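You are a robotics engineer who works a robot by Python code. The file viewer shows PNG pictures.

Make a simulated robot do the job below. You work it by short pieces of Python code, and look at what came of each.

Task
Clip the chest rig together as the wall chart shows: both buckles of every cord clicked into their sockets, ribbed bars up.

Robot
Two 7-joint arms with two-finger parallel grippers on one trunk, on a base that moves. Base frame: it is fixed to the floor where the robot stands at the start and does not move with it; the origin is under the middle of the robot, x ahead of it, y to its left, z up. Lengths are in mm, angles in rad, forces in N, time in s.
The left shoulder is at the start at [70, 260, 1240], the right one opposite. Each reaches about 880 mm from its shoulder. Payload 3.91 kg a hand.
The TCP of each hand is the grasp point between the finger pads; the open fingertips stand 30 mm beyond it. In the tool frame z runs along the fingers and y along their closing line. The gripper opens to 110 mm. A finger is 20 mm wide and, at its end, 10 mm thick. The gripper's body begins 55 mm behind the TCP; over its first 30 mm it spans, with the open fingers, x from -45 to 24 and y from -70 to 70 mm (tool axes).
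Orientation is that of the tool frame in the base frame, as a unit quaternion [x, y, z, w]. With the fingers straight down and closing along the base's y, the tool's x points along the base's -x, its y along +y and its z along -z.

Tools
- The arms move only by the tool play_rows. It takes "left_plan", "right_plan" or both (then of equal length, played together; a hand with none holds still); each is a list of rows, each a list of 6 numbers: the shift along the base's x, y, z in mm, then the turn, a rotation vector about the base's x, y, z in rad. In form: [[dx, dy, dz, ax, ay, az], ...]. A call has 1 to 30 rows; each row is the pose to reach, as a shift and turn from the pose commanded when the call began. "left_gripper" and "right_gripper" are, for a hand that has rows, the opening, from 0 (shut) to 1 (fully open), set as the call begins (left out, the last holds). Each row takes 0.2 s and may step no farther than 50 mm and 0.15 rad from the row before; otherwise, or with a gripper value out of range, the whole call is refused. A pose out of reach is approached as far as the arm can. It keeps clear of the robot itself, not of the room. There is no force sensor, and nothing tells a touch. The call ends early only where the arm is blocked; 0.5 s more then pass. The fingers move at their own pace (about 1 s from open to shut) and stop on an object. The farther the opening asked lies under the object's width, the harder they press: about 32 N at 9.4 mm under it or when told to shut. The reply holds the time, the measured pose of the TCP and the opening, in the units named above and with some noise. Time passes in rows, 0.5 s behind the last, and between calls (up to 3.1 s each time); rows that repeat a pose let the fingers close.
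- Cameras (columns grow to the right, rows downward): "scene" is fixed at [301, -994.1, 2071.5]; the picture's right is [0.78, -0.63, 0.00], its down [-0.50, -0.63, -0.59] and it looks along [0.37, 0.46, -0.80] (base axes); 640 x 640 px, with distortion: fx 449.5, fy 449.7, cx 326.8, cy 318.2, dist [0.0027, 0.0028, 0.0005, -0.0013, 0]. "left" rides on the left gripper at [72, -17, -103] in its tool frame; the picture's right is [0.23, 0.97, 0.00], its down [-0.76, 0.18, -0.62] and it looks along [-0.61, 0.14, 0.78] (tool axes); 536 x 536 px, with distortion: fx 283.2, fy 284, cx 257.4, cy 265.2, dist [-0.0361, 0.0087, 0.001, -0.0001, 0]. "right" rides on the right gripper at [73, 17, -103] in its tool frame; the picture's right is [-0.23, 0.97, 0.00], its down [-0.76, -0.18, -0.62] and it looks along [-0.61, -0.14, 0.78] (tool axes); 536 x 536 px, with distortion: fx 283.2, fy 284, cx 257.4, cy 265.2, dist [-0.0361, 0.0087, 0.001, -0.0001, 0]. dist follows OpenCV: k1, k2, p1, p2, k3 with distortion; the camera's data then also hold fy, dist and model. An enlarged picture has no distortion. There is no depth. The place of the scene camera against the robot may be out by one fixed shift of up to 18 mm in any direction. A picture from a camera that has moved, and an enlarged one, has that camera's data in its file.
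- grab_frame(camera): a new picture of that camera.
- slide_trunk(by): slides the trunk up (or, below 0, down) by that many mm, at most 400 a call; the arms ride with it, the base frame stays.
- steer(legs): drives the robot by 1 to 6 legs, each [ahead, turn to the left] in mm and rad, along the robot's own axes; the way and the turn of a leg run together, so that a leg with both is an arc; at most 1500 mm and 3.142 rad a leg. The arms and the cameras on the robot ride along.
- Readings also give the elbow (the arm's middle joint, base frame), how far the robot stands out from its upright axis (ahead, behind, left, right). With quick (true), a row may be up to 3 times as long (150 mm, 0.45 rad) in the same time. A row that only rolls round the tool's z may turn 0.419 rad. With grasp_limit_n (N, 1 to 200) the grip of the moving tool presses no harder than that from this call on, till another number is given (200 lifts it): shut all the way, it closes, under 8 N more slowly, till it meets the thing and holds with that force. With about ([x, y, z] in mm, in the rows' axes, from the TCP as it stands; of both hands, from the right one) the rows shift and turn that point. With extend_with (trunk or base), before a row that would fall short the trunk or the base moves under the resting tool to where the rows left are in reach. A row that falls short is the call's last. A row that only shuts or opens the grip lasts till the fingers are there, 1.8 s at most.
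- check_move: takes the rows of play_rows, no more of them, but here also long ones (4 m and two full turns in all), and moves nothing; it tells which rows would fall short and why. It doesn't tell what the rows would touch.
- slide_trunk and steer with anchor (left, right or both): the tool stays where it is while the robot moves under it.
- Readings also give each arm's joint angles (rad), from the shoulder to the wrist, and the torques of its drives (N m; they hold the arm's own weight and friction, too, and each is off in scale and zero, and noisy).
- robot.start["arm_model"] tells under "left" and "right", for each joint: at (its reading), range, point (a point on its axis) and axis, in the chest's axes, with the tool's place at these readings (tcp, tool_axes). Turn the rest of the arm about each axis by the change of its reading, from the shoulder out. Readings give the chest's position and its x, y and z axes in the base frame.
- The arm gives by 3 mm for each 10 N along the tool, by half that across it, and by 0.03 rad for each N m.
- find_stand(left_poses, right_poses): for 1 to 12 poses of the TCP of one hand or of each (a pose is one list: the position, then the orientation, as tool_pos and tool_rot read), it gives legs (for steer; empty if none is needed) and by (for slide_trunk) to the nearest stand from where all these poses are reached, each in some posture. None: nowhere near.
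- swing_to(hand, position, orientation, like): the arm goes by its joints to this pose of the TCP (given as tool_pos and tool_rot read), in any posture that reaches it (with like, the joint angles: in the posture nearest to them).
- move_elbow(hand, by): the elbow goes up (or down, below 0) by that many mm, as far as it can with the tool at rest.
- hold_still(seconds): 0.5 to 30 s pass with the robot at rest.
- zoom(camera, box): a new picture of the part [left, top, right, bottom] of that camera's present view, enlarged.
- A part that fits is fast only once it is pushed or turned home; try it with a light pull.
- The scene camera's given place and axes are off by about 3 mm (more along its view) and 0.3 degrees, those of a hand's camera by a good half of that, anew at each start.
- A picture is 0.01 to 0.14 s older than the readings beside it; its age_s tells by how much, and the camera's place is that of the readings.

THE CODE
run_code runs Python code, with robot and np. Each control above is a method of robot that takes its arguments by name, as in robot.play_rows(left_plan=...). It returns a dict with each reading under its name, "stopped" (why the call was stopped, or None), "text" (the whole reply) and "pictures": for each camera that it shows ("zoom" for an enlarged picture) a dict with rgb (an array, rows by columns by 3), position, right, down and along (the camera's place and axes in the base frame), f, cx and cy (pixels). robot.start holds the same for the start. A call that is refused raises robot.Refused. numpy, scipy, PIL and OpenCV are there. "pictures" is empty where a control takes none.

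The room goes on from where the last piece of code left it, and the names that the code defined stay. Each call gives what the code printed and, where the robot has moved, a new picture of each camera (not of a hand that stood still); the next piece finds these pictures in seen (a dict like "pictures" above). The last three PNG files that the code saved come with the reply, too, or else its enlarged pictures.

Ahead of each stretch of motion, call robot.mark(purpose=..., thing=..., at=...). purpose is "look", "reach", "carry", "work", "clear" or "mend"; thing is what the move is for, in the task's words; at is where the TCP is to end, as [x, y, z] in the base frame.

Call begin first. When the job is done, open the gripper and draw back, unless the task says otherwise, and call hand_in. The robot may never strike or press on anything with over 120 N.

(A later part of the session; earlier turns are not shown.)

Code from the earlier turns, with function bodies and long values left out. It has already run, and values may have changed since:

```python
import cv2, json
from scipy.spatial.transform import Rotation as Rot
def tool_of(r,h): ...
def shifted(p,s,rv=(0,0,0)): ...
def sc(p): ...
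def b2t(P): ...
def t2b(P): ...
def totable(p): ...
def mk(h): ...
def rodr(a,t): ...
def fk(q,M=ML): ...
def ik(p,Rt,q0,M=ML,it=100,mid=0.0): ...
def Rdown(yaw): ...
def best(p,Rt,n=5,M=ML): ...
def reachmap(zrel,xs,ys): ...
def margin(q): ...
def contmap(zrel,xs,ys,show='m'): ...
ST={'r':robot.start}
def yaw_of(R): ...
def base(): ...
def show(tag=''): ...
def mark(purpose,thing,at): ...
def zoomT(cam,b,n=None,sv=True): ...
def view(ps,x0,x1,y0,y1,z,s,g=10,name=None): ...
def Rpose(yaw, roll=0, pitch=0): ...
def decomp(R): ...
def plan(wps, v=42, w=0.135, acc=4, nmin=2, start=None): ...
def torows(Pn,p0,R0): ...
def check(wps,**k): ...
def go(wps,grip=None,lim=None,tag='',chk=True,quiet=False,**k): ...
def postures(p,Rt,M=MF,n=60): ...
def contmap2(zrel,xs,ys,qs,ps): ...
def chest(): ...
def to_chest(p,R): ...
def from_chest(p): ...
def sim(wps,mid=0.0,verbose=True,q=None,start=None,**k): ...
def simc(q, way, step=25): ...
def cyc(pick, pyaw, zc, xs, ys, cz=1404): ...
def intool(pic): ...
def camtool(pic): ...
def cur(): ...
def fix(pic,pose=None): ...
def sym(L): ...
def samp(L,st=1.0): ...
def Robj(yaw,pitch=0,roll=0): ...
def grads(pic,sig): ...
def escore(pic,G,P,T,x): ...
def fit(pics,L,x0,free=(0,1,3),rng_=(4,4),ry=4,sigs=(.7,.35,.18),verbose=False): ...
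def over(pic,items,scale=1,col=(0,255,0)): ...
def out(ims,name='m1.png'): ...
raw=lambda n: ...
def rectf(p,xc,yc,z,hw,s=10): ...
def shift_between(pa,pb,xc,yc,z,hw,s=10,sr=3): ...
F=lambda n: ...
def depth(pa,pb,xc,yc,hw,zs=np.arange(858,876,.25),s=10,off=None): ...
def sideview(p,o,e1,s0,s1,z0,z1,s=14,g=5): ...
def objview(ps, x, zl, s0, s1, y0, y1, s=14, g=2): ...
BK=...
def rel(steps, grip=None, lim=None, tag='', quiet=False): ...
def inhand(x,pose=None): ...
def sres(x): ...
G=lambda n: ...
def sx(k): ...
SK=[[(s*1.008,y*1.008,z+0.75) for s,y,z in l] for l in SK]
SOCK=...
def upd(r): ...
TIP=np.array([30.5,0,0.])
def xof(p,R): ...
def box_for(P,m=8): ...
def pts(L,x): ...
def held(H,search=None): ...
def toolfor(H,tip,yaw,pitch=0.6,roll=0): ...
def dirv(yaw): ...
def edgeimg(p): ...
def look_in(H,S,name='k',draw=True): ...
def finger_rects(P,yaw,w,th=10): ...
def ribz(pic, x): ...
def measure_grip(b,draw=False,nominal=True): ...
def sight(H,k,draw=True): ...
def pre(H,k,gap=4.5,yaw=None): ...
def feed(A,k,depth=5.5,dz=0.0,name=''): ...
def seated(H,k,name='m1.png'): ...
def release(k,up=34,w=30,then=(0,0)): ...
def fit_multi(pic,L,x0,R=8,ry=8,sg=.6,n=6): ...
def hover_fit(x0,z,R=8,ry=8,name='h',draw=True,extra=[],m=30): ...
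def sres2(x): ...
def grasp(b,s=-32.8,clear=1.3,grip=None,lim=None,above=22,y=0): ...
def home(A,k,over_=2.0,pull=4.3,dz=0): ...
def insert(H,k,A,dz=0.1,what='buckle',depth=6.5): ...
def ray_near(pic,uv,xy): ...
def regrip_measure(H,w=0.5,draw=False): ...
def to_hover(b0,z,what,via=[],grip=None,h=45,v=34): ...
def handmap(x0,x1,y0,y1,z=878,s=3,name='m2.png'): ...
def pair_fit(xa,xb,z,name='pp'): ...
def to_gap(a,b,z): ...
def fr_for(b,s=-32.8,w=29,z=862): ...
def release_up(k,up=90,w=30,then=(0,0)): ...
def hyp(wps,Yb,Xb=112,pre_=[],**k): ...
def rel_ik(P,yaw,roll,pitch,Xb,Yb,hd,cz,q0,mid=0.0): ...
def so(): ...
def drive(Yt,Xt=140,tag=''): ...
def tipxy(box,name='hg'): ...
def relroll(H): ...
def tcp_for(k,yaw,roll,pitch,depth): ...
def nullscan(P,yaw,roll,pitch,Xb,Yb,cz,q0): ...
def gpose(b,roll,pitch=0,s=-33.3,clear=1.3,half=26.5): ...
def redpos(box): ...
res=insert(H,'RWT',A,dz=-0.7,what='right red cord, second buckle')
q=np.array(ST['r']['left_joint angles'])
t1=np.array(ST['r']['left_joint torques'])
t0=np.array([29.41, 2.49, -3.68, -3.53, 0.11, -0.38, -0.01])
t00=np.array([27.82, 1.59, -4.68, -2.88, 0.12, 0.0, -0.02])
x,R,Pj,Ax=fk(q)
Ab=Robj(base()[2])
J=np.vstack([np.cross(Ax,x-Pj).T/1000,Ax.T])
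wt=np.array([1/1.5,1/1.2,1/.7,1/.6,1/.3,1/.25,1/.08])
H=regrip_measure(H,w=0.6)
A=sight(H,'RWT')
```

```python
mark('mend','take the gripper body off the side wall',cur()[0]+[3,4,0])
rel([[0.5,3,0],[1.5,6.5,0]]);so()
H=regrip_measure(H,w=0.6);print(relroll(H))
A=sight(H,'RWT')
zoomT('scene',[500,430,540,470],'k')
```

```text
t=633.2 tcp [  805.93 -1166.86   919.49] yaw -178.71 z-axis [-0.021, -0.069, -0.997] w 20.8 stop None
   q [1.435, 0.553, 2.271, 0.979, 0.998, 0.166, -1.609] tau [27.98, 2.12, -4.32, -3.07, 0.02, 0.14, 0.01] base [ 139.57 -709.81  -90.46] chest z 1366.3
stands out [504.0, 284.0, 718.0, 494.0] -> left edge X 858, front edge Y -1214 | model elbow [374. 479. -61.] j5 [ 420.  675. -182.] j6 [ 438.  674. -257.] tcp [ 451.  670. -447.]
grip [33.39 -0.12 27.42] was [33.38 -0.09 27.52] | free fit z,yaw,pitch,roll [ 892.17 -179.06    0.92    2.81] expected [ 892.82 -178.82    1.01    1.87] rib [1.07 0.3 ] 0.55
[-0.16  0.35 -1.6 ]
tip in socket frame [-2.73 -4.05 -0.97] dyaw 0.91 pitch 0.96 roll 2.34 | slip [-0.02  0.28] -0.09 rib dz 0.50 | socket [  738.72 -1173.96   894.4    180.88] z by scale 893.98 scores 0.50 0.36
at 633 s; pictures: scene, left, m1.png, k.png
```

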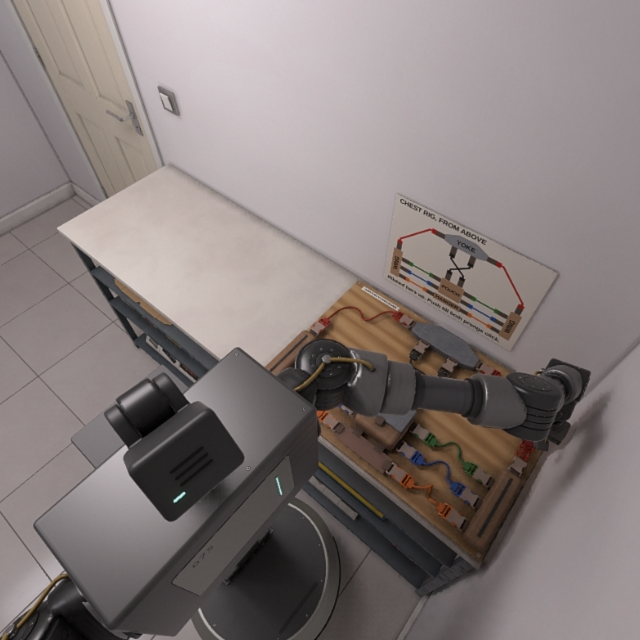

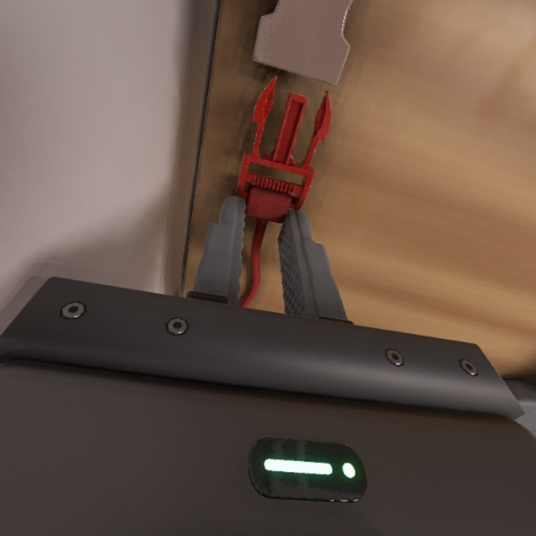

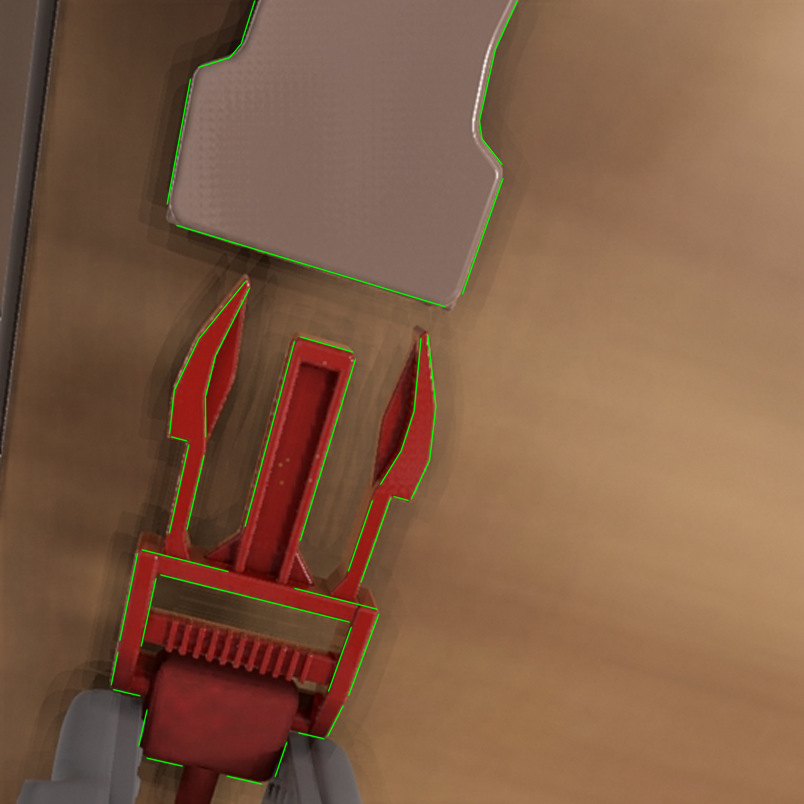

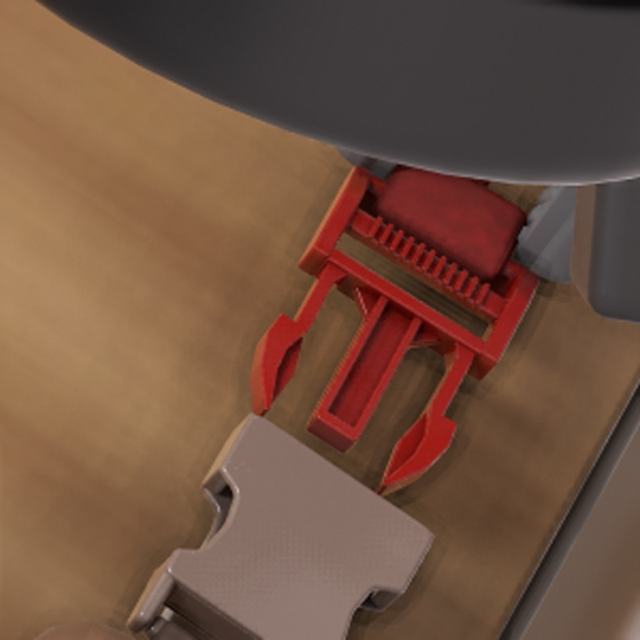

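```python
def stereo(H,k='RWT',box=[500,430,540,470],draw=True):
    S=sx(k);zoomT('left',[205,0,435,230],'s',False);ph=F('s');zoomT('scene',box,'sc',False);ps=dict(G('sc'))
    xs,s=fit(ph,SK,S,free=(0,1,3),rng_=(4,4),ry=0);xs[3]=S[3]+.15;xs,s=fit(ph,SK,xs,free=(0,1),rng_=None,sigs=(.2,.12))
    x2,s2=fit(ps,SK,xs,free=(0,1),rng_=(3,3),ry=0,sigs=(.6,.3,.2));ps['position']=ps['position']+(xs[:3]-x2[:3])
    p,R=cur();x0=xof(p+R@H[0],R@H[1]);res=[]
    for dz in(-.7,.7):
        x=x0.copy();x[2]+=dz
        x,sb=fit([ph,ps],BK,x,free=(0,1,2,3,4,5),rng_=None,sigs=(.4,.25,.15));x,sb=fit([ph,ps],BK,x,free=(0,1,2,3,4,5),rng_=None,sigs=(.15,))
        Rb=Robj(*x[3:]);t=[Robj(S[3]).T@(x[:3]+Rb@[30.4,y,0]-xs[:3]) for y in(11,-11)]
        print('pose',x,'%.2f'%sb,'wall-side tip',t[0],'other',t[1]);res.append((sb,x))
    print('expected',x0,'scene shift',xs[:2]-x2[:2],'%.2f %.2f'%(s,s2))
    x=max(res,key=lambda r:r[0])[1]
    if draw: out([over(ps,[(SK,xs),(BK,x)],1.3),over(ph,[(SK,xs),(BK,x)],1.55)])
    return x,xs
x,xs=stereo(H)
print(SK[:3]);print([np.round(np.array(l),1).tolist() for l in BK[:6]])
```

```text
pose [  771.74 -1169.76   893.86  -178.84     2.67     2.84] 0.45 wall-side tip [-2.72  7.27  1.42] other [ -2.23 -14.7    0.33]
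pose [  771.77 -1169.73   893.76  -178.8      2.62     2.44] 0.45 wall-side tip [-2.75  7.27  1.21] other [ -2.25 -14.71   0.28]
expected [  771.97 -1169.62   892.92  -178.85     0.96     2.34] scene shift [ 0.51 -0.7 ] 0.33 0.54
[[(0.0, 0.0, 5.05), (0.0, 15.120000000000001, 5.05)], [(1.512, 16.480800000000002, 4.95), (11.6928, 16.480800000000002, 4.95)], [(12.7008, 15.926400000000001, 4.95), (14.112, 13.104, 4.95), (15.3216, 12.2976, 4.95), (20.5632, 11.592, 4.95), (26.712, 12.4992, 4.95), (27.921599999999998, 13.608, 4.95), (29.232, 15.624, 4.95)]]
[[[-1.0, 16.4, 4.3], [-13.0, 16.4, 4.3]], [[-15.0, 16.4, 3.5], [-21.0, 16.4, 1.3]], [[-3.5, 13.4, 4.5], [-13.0, 13.4, 4.5]], [[-0.4, 4.5, 4.5], [-0.4, 16.0, 4.5]], [[-2.9, 0.0, 4.6], [-2.9, 13.0, 4.6]], [[5.0, 3.7, 2.4], [26.0, 3.7, 2.4]]]
at 633 s; pictures: m1.png
```

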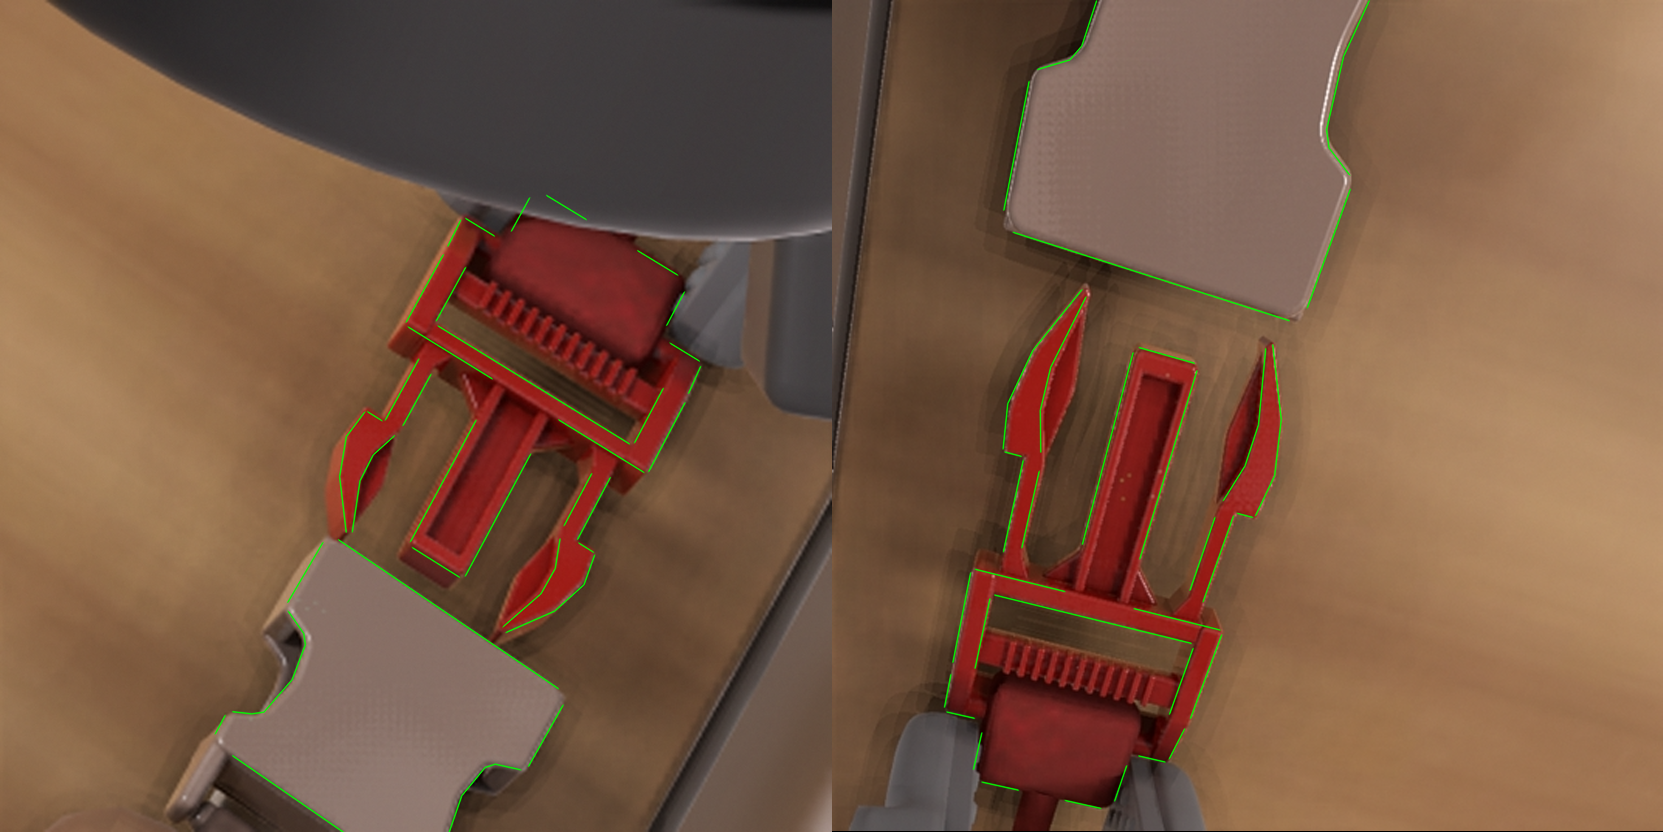

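```python
print(TIP)
xm=x.copy();xm[4]=2.45;xm[5]=2.5;xm[2]-=0.05
H=inhand(xm);print(H[0],relroll(H))
WALL=-1221.7
def gap_wall(P,yaw,roll,pitch):
    R=Rpose(yaw,roll,pitch);c=np.array([P+R@[u,-57,w] for u in(24,-45) for w in(-55,-85)]);return c[:,1].min()-WALL
p,R=cur();print('gap now',gap_wall(p,*decomp(R)))
SX=xs.copy()
def tpose(H,d,y,z,psi,pitch,roll): return toolfor(H,SX[:3]+Robj(180)@[d,y,z],-179.85+psi,pitch=pitch,roll=roll)
T=tpose(H,-3.0,-1.2,0,6.5,0.8,2.3);print(T,gap_wall(*T))
mark('mend','right red cord, second buckle: start it into the socket at a slant, clear of the wall',T[0])
go([T],v=6,w=0.05,nmin=3);so()
p,R=cur();print('gap now',gap_wall(p,*decomp(R)))
x,xs=stereo(H)
```

```text
[30.5  0.   0. ]
[33.62 -0.27 26.65] [-0.02 -1.13 -1.44]
gap now 1.2544647434558556
(array([  805.19, -1163.43,   920.74]), np.float64(-173.25796701428536), np.float64(3.7380916336997885), np.float64(-0.33117805296851877)) 2.48861261563502
 t=634.6 tcp [  805.52 -1164.39   920.3 ] yaw -173.40 z-axis [0.014, -0.059, -0.998] w 20.8 stop None
   q [1.452, 0.524, 2.264, 1.037, 0.953, 0.152, -1.543] tau [27.24, 1.88, -4.64, -3.22, -0.22, 0.16, 0.03] base [ 139.59 -709.71  -90.46] chest z 1366.3
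stands out [504.0, 284.0, 716.0, 494.0] -> left edge X 856, front edge Y -1214 | model elbow [381. 470. -57.] j5 [ 421.  665. -180.] j6 [ 437.  667. -256.] tcp [ 449.  670. -446.]
gap now 1.2980672746418804
pose [  772.39 -1170.14   893.82  -173.73     1.73     1.69] 0.42 wall-side tip [-4.43 10.58  0.66] other [ -2.01 -11.28   0.02]
pose [  772.38 -1170.15   893.82  -173.75     1.77     1.69] 0.42 wall-side tip [-4.41 10.57  0.69] other [ -2.   -11.29   0.04]
expected [  772.53 -1170.1    893.49  -173.49     0.74     2.03] scene shift [ 0.56 -0.41] 0.32 0.55
at 635 s; pictures: scene, left, m1.png
```

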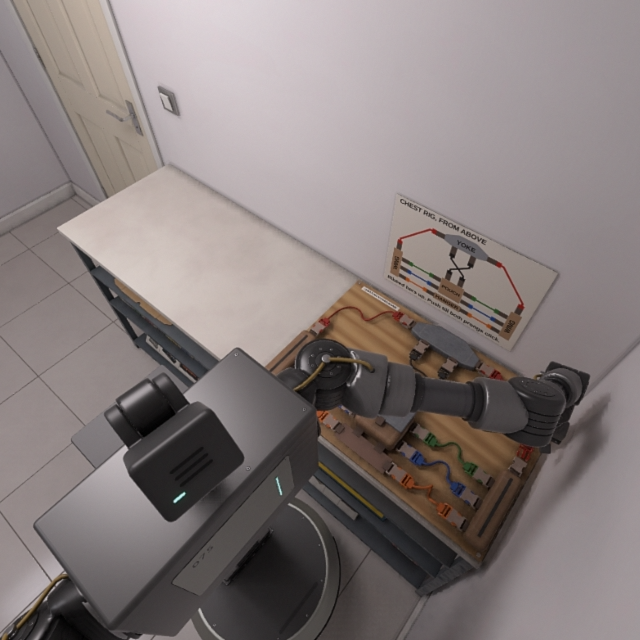

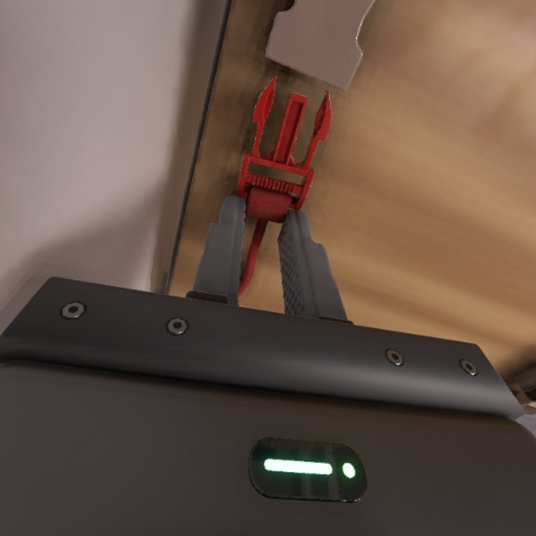

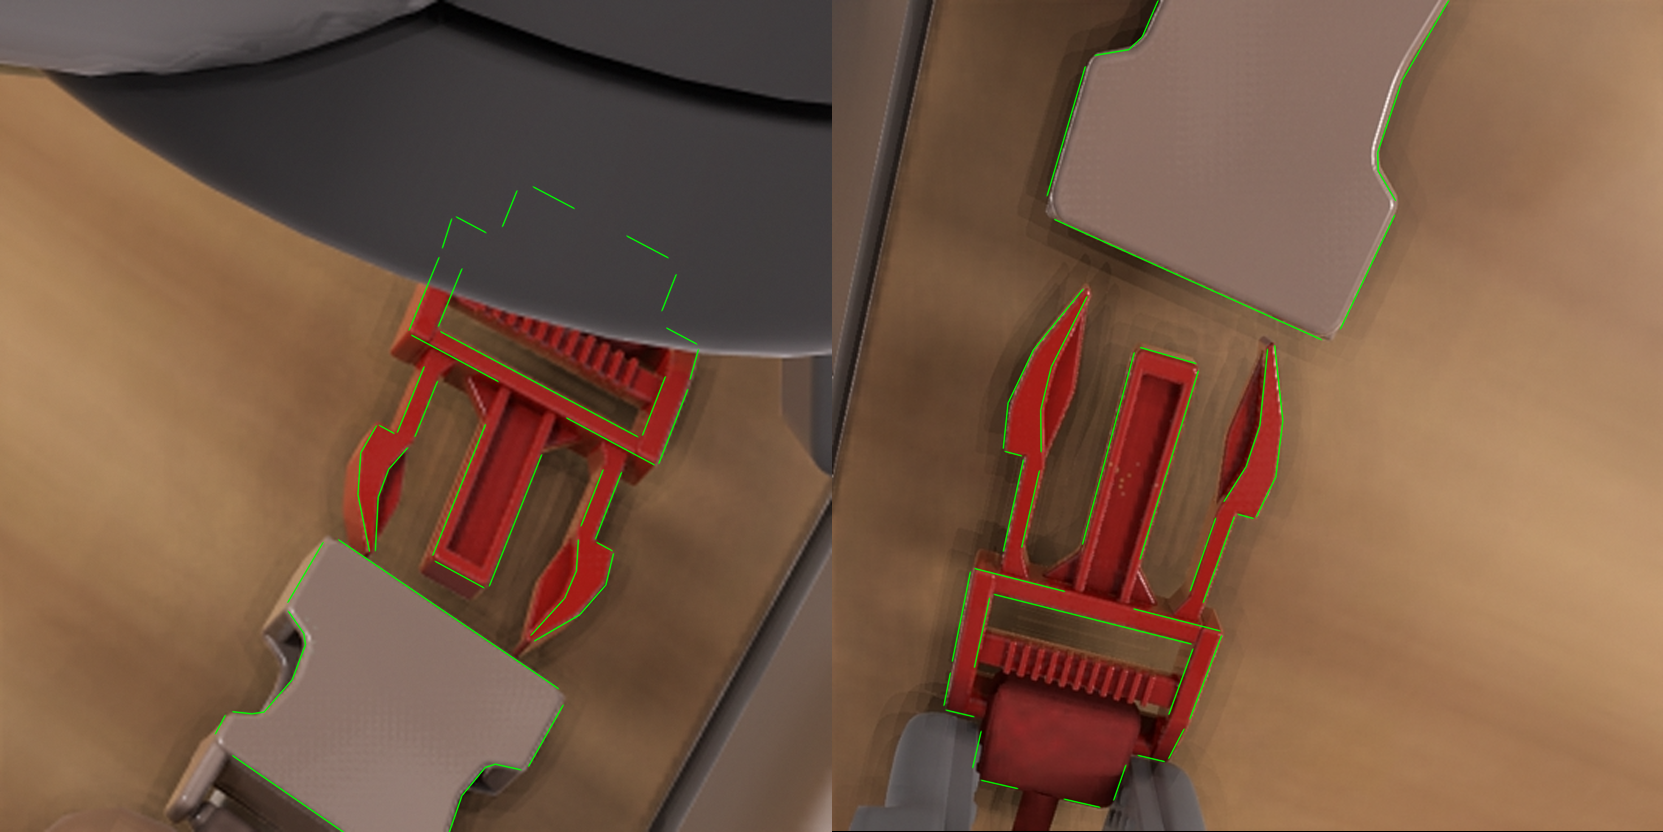

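```python
mark('work','right red cord, second buckle into its socket',[773,-1170,922])
rel([[-1.2,0.9,-0.5],[-4.5,1.0,-0.5],[-9.7,1.0,-0.5]]);so()
p,R=cur();print('gap now',gap_wall(p,*decomp(R)))
A=sight(H,'RWT')
```

```text
t=635.7 tcp [  795.89 -1163.55   920.69] yaw -173.12 z-axis [0.015, -0.066, -0.998] w 20.8 stop None
   q [1.461, 0.496, 2.251, 1.094, 0.951, 0.115, -1.555] tau [27.02, 1.82, -3.83, -1.78, 0.87, 0.66, -0.07] base [ 139.57 -709.81  -90.46] chest z 1366.3
stands out [502.0, 284.0, 708.0, 493.0] -> left edge X 848, front edge Y -1212 | model elbow [387. 461. -54.] j5 [ 420.  656. -179.] j6 [ 434.  659. -256.] tcp [ 447.  662. -445.]
gap now 2.4120489609406377
tip in socket frame [ 5.98  0.2  -0.14] dyaw 6.73 pitch 0.71 roll 2.40 | slip [ 0.2  -0.08] 0.09 rib dz 0.16 | socket [  738.86 -1173.14   894.4    180.28] z by scale 894.98 scores 0.39 0.52
at 636 s; pictures: scene, left, m1.png
```

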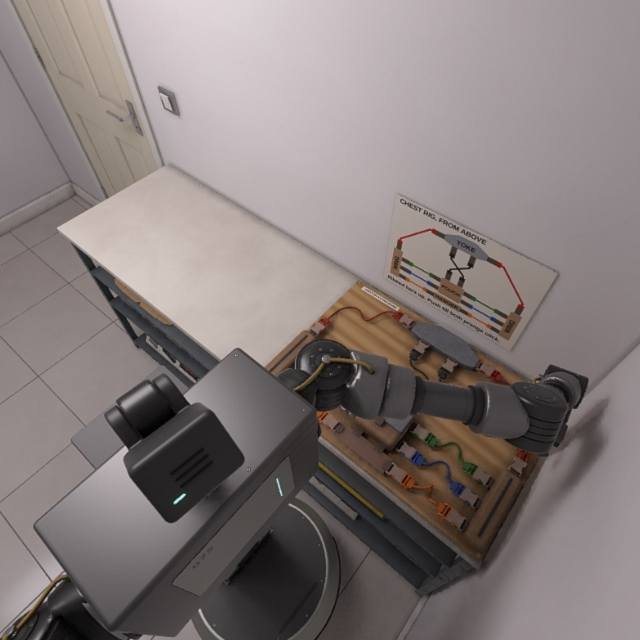

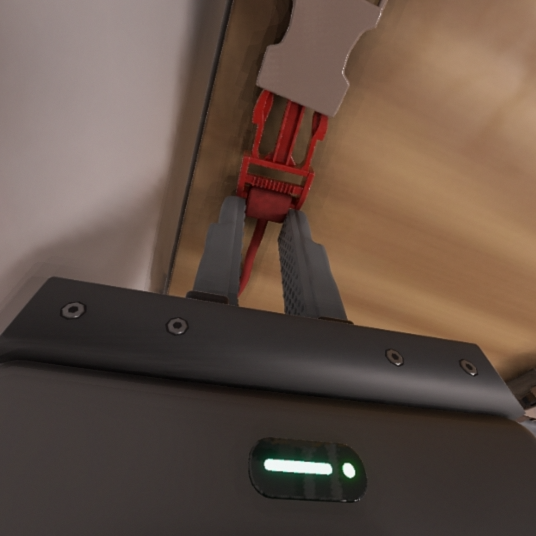

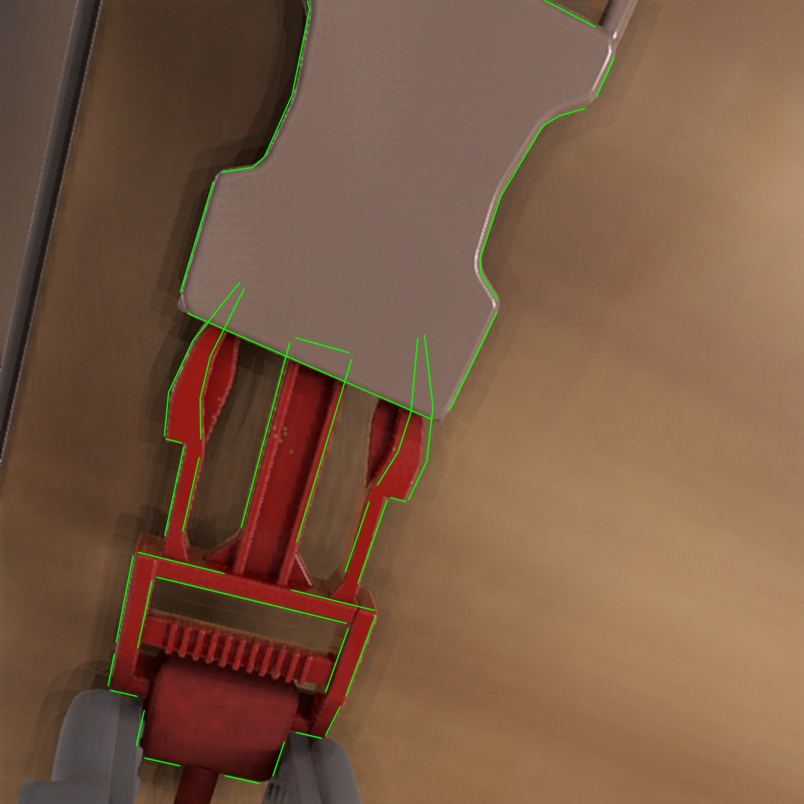

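```python
p,R=cur();y0,r0,t0=decomp(R);y0+=360*round((ST['yaw']-y0)/360)
Cin=H[0]+H[1]@[-27,0,0];C0=p+R@Cin;xb=A['x'];tip0=xb[:3]+Robj(*xb[3:])@TIP;psi0=A['dyaw']
def step(psi,th,adv):
    dpsi=psi-psi0;tip=tip0+[-adv,0,0];C=tip+Robj(dpsi)@(C0-tip0);Rn=Rpose(y0+dpsi,th,t0);P=C-Rn@Cin
    return P,Rn,gap_wall(P,y0+dpsi,th,t0)
rows=[]
for a in[(psi0,r0,0),(psi0,r0,0),(psi0,r0,0),(6.1,5.2,.9),(4.7,6.9,2.2),(2.8,8.4,3.6),(1.2,9.2,4.6),(0.5,9.4,5.2)]:
    P,Rn,gw=step(*a);rows.append(np.r_[P-p,np.degrees(Rot.from_matrix(Rn@R.T).as_rotvec())]);print(rows[-1].round(1),'gap %.1f'%gw)
rel(rows,grip=0,lim=6);so()
p,R=cur();print('gap now',gap_wall(p,*decomp(R)),decomp(R))
zoomT('left',[205,0,435,230],'s',False);pic=F('s')
xs,s=fit(pic,SK,sx('RWT'),free=(0,1,3),rng_=(4,4),ry=0)
FR=[l for l in BK if max(a[0] for a in l)<12]
x0=xof(p+R@H[0],R@H[1]);x0[5]=2.5
x,sb=fit(pic,FR,x0,free=(0,1,3),rng_=(2,2),ry=2);x,sb=fit(pic,FR,x,free=(0,1,2,3,4,5),rng_=None,sigs=(.25,.15))
print('buckle',x,'%.2f'%sb,'tip in socket frame',Robj(180).T@(x[:3]+Robj(*x[3:])@TIP-xs[:3]),'in hand',inhand(x)[0],relroll(inhand(x)))
out([over(pic,[(SK,xs),(FR,x)],1.5)])
```

```text
[ 0.  0.  0. -0.  0.  0.] gap 2.4
[ 0.  0.  0. -0.  0.  0.] gap 2.4
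[ 0.  0.  0. -0.  0.  0.] gap 2.4
[-0.9 -0.1 -0.1 -1.4 -0.2 -0.6] gap 4.0
[-2.  -0.8 -0.2 -3.  -0.3 -2.1] gap 5.5
[-3.2 -2.2 -0.3 -4.5 -0.4 -4. ] gap 6.4
[-4.  -3.6 -0.3 -5.3 -0.4 -5.6] gap 6.5
[-4.5 -4.3 -0.3 -5.6 -0.4 -6.3] gap 6.3
 t=637.9 tcp [  792.3  -1166.76   919.82] yaw -179.53 z-axis [0.011, -0.157, -0.987] w 21.9 stop None
   q [1.431, 0.464, 2.18, 1.145, 1.023, -0.059, -1.66] tau [28.19, 1.82, -4.44, -2.28, 1.33, 0.2, -0.09] base [ 139.59 -709.71  -90.46] chest z 1366.6
stands out [498.0, 284.0, 702.0, 493.0] -> left edge X 842, front edge Y -1208 | model elbow [391. 452. -63.] j5 [ 413.  653. -181.] j6 [ 421.  654. -258.] tcp [ 451.  656. -446.]
gap now 7.106002706588015 (np.float64(-179.52737853302548), np.float64(9.056756388391507), np.float64(-0.5341141963812753))
buckle [  760.23 -1172.93   892.57  -176.37     1.51     2.36] 0.51 tip in socket frame [ 8.82  0.98 -1.02] in hand [32.37 -1.59 27.54] [ 3.44 -1.53 -6.72]
at 638 s; pictures: scene, left, m1.png
```

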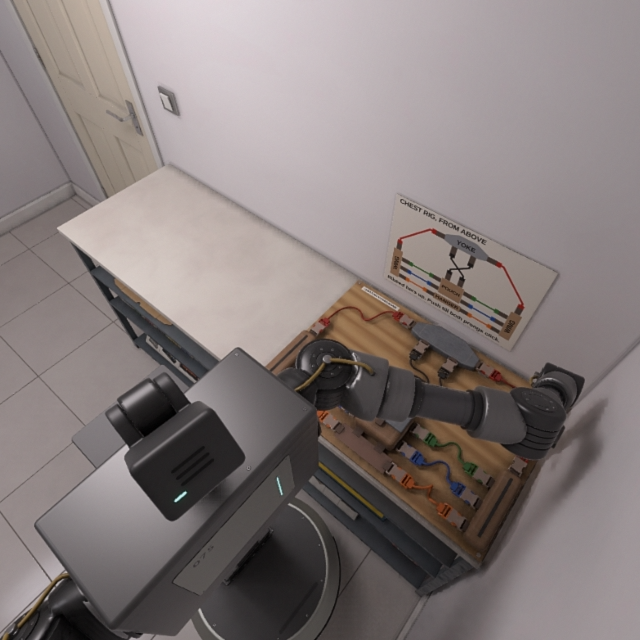

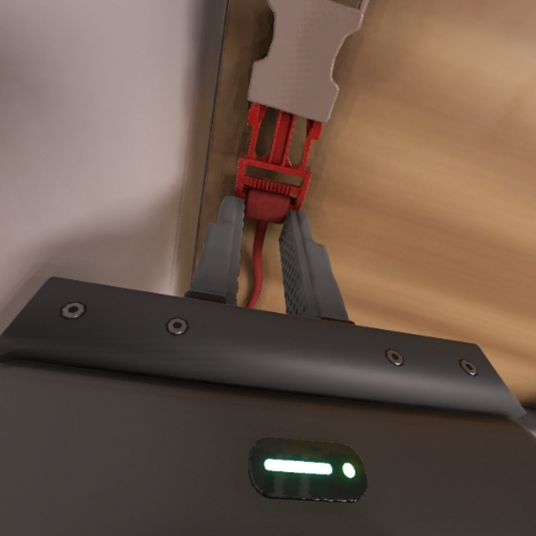

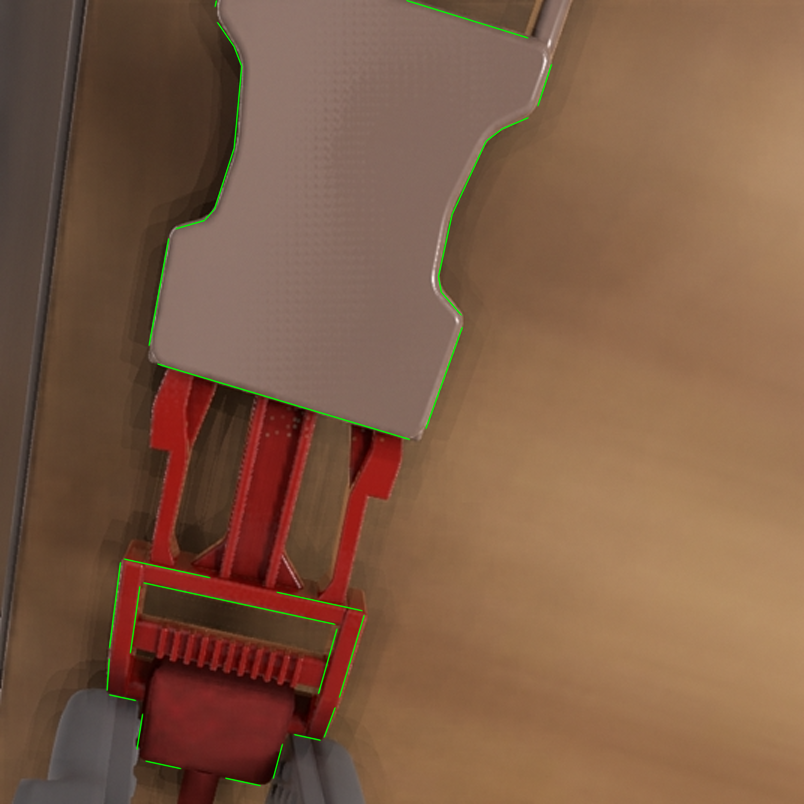

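```python
f=Robj(180.15)@[1,0,0];D=30.4-8.8+2.5;z=np.array([0,-2.5,0.5])
rel([z*.5,z+f*.5]+[f*D*t+z for t in(.1,.27,.52,.76,.93,1,1)]+[f*(D-2.9)+z,f*(D-4.8)+z],grip=0,lim=20);so()
p,R=cur();print('gap now',gap_wall(p,*decomp(R)))
xq=x.copy();H=(np.array([32.4,-.3,27.5]),inhand(np.r_[xq[:3],180.15,0.8,1.5])[1])
seated(H,'RWT')
```

```text
t=640.2 tcp [  770.98 -1169.64   920.01] yaw -179.72 z-axis [0.005, -0.158, -0.987] w 21.5 stop None
   q [1.442, 0.41, 2.169, 1.22, 1.026, -0.091, -1.67] tau [29.22, 1.59, -5.19, -2.43, -0.08, -0.51, 0.11] base [ 139.59 -709.71  -90.46] chest z 1365.7
stands out [500.0, 284.0, 680.0, 495.0] -> left edge X 820, front edge Y -1210 | model elbow [402. 434. -60.] j5 [ 418.  635. -180.] j6 [ 423.  635. -258.] tcp [ 453.  636. -445.]
gap now 4.3306929360649065
seated: tip in socket frame [30.24  0.03 -1.21] slip [0.29 0.27] socket [  738.75 -1174.21   894.4    180.12] z by scale 895.53
at 640 s; pictures: scene, left, m1.png
```

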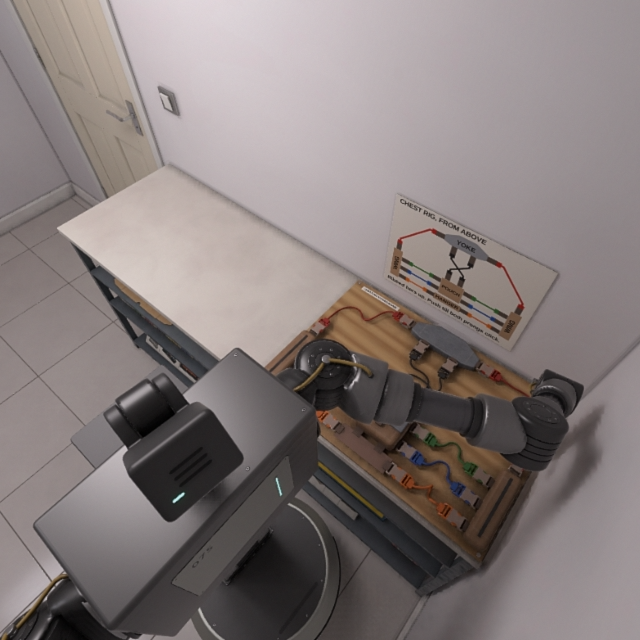

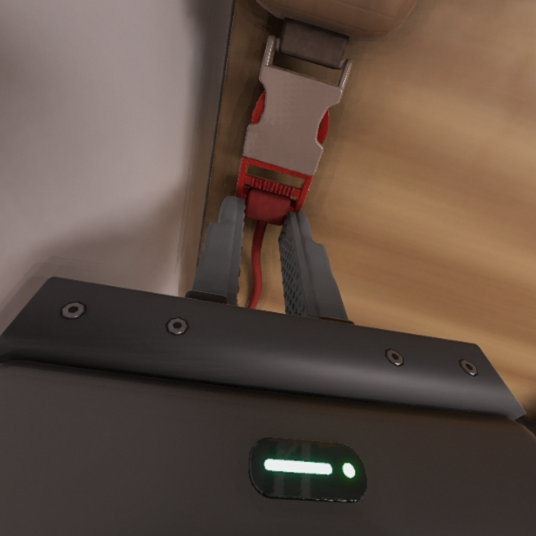

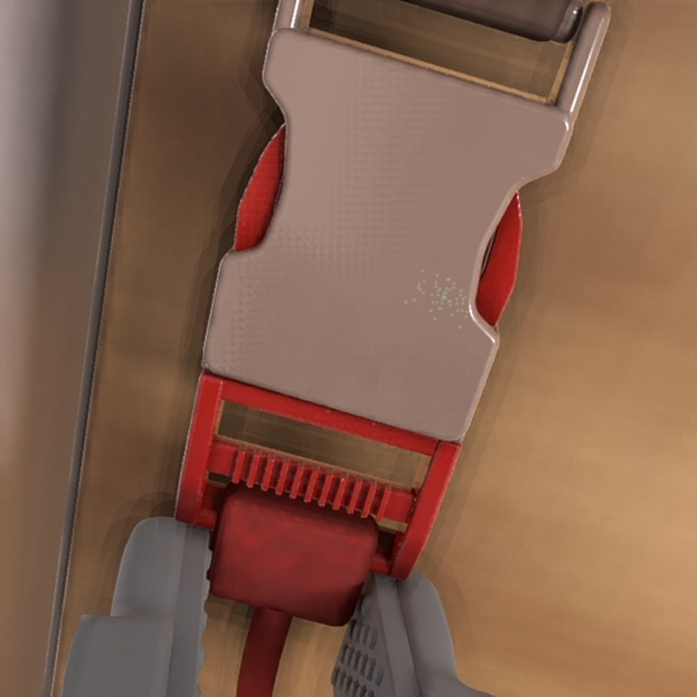

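```python
p,R=cur();u=-R[:,2];f=Robj(180)@[1,0,0]*1.5
mark('clear','last buckle latched in its socket',[740,-520,1090])
rel([f,f,f+u*9,f+u*30+[0,2,0],f+u*55+[0,18,0]],grip=30,lim=200,quiet=True)
go([([765,-1090,1030],-175,5,0),([745,-990,1090],-165,0,0)],v=34,grip=110);so()
drive(-230,Xt=115);so()
zoomT('scene',[250,270,570,590],'board')
```

```text
t=644.1 tcp [ 745.14 -992.03 1088.68] yaw -164.93 z-axis [-0.004, -0.004, -1.0] w 109.7 stop None
   q [1.81, 0.38, 1.789, 2.011, 1.204, 0.072, -2.107] tau [21.83, -2.42, -6.26, -2.24, -0.11, 0.18, 0.08] base [ 139.59 -709.71  -90.46] chest z 1363.2
stands out [483.0, 284.0, 663.0, 494.0] -> left edge X 803, front edge Y -1193 | model elbow [402. 429.  74.] j5 [271. 605.  -7.] j6 [275. 609. -85.] tcp [ 276.  608. -275.]
[[-239.85361299915462, 0.11460573401372239], [-239.85361299915462, -0.10655378709708563]]
 t=647.9 tcp [ 724.63 -512.86 1087.52] yaw -164.41 z-axis [-0.002, -0.003, -1.0] w 109.7 stop None
   q [1.81, 0.38, 1.789, 2.011, 1.204, 0.072, -2.107] tau [22.79, -1.9, -6.31, -2.11, -0.03, 0.22, 0.08] base [ 116.29 -237.02  -90.  ] chest z 1364.0
stands out [484.0, 284.0, 663.0, 494.0] -> left edge X 779, front edge Y -721 | model elbow [402. 429.  74.] j5 [271. 605.  -7.] j6 [275. 609. -85.] tcp [ 276.  608. -275.]
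at 648 s; pictures: scene, right, left, board.png
```

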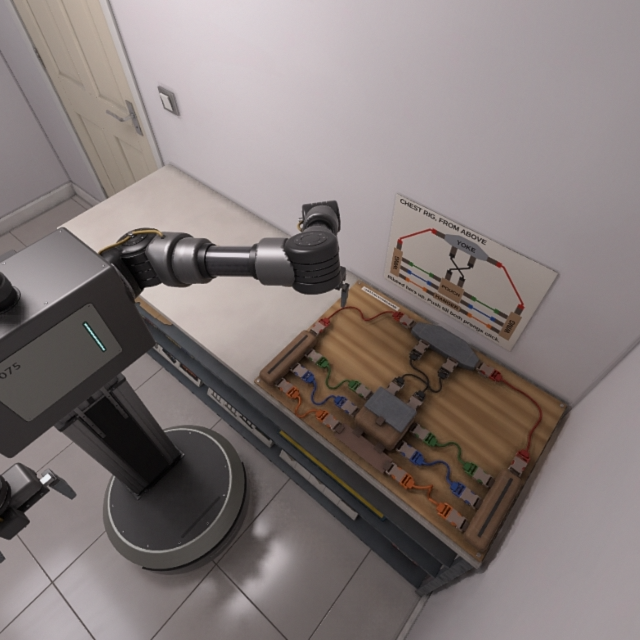

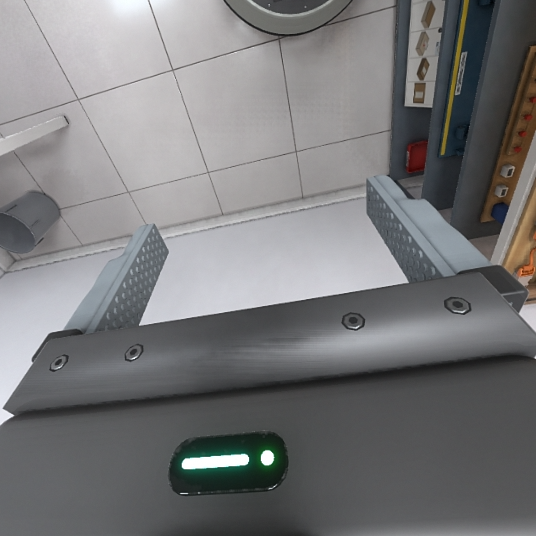

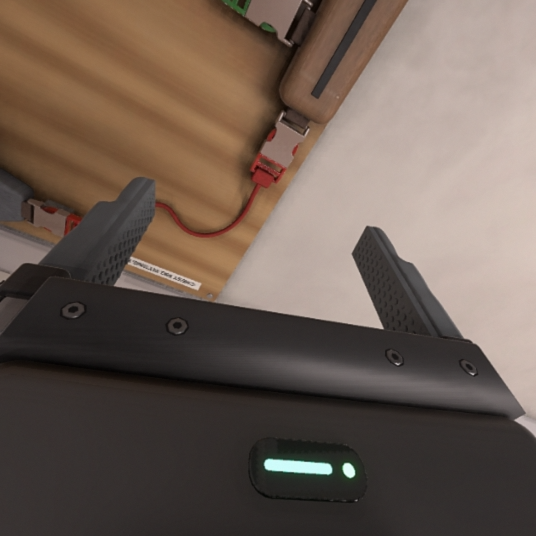

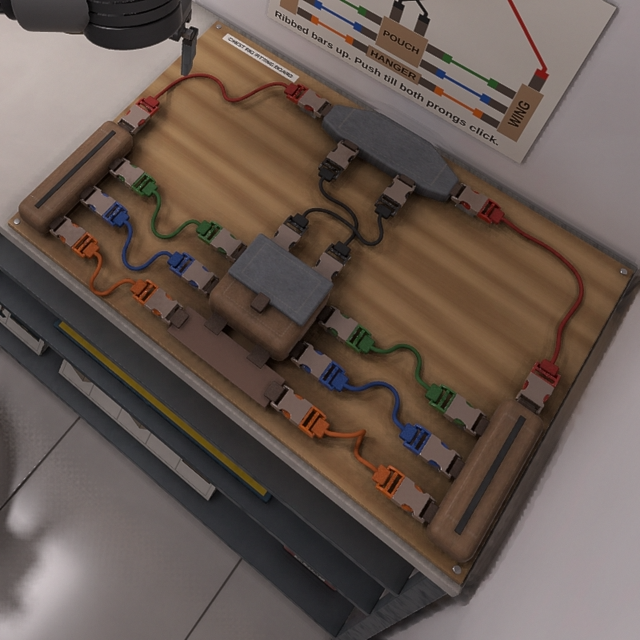

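```python
sc0=totable(sc(robot.grab_frame(camera='scene')['pictures']['scene']))
def px(P):
    d=np.array(P,float)-sc0['position'];z=d@sc0['along'];return sc0['cx']+sc0['f']*(d@sc0['right'])/z,sc0['cy']+sc0['f']*(d@sc0['down'])/z
tiles=[]
for k in SOCK:
    S=sx(k);u,v=px(S[:3]+dirv(S[3])*1);zoomT('scene',[u-18,v-18,u+18,v+18],'c',False);pic=G('c')
    im=objview([pic],np.r_[S[:4],0,0],4.5,-38,38,-26,26,s=5,g=0)
    im=np.ascontiguousarray(np.clip(im.astype(float)*1.5,0,255).astype(np.uint8));cv2.putText(im,k,(4,16),0,.55,(255,255,0),1);tiles.append(im)
print(tiles[0].shape)
n=4 if tiles[0].shape[1]>tiles[0].shape[0] else 5
out([np.vstack([np.hstack(tiles[i:i+n]) for i in range(0,20,n)])],'m1.png')
```

```text
(260, 380, 3)
at 648 s; pictures: m1.png
```

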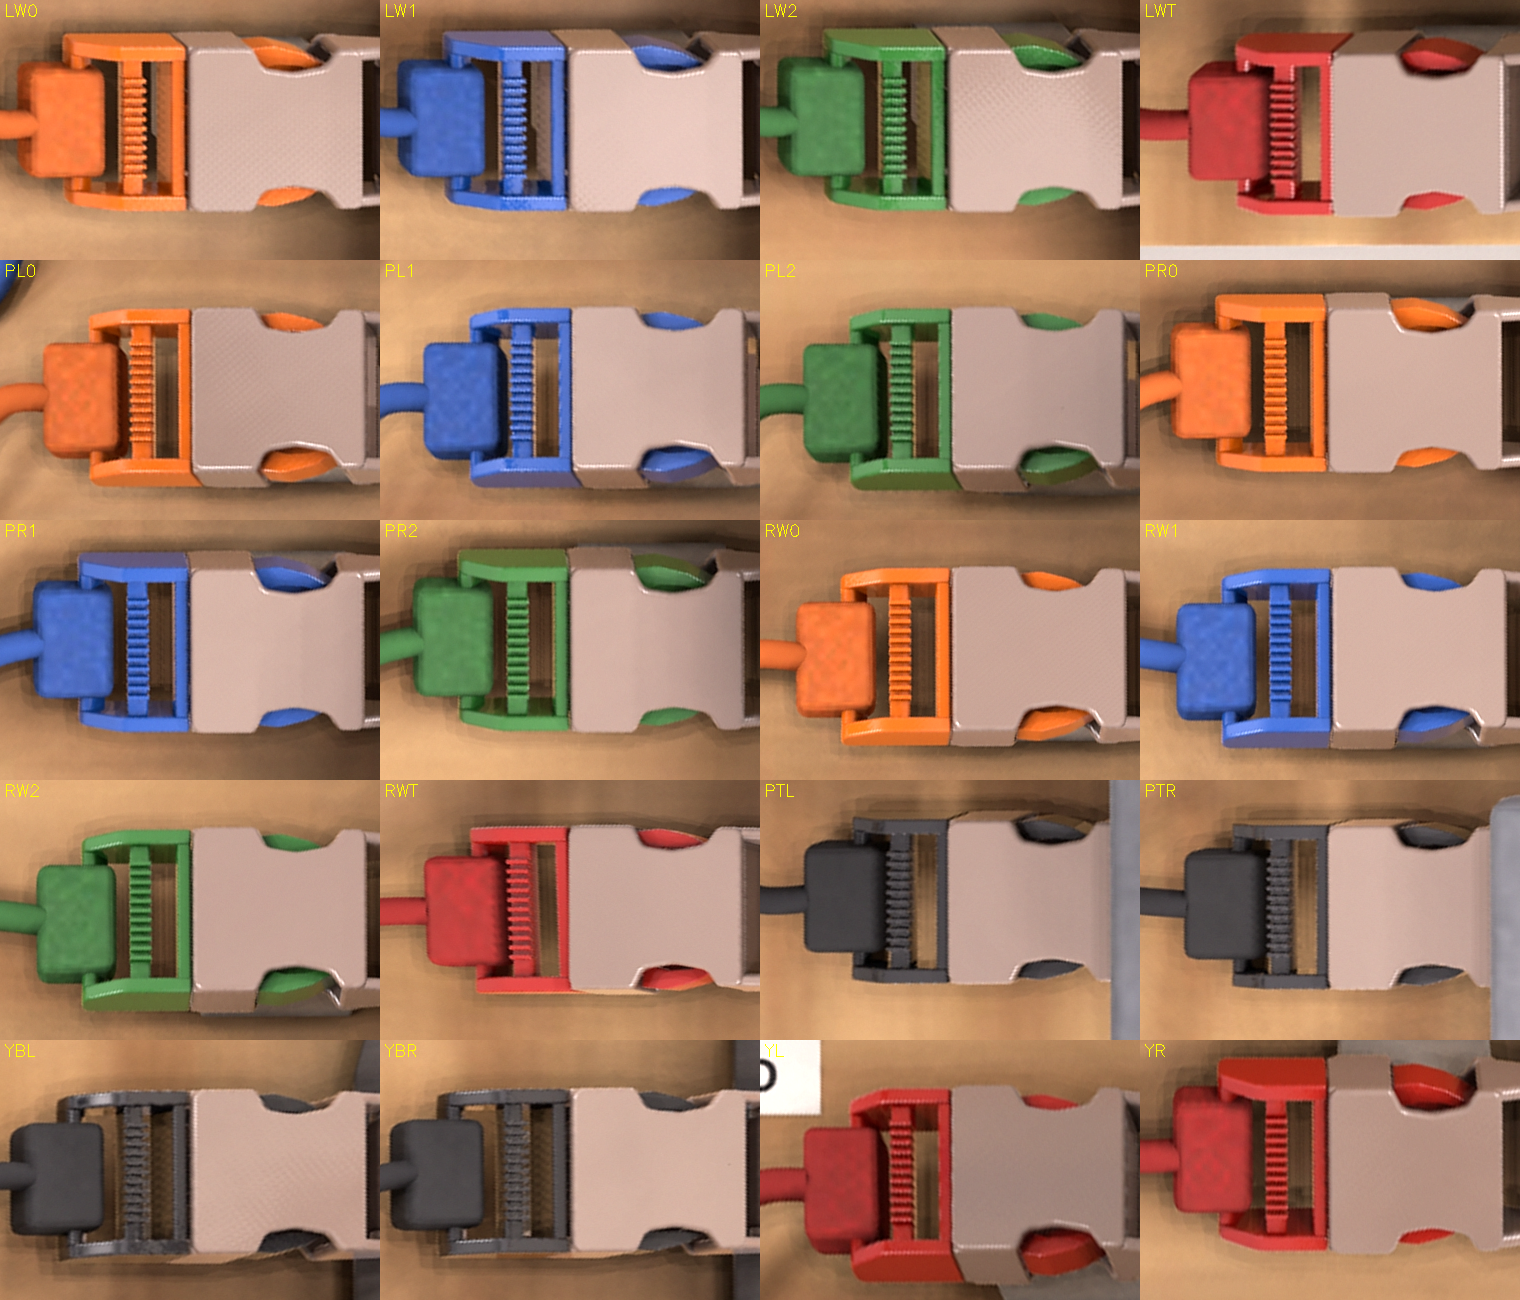

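Request:
hand_in()

```text
Handed in.
```

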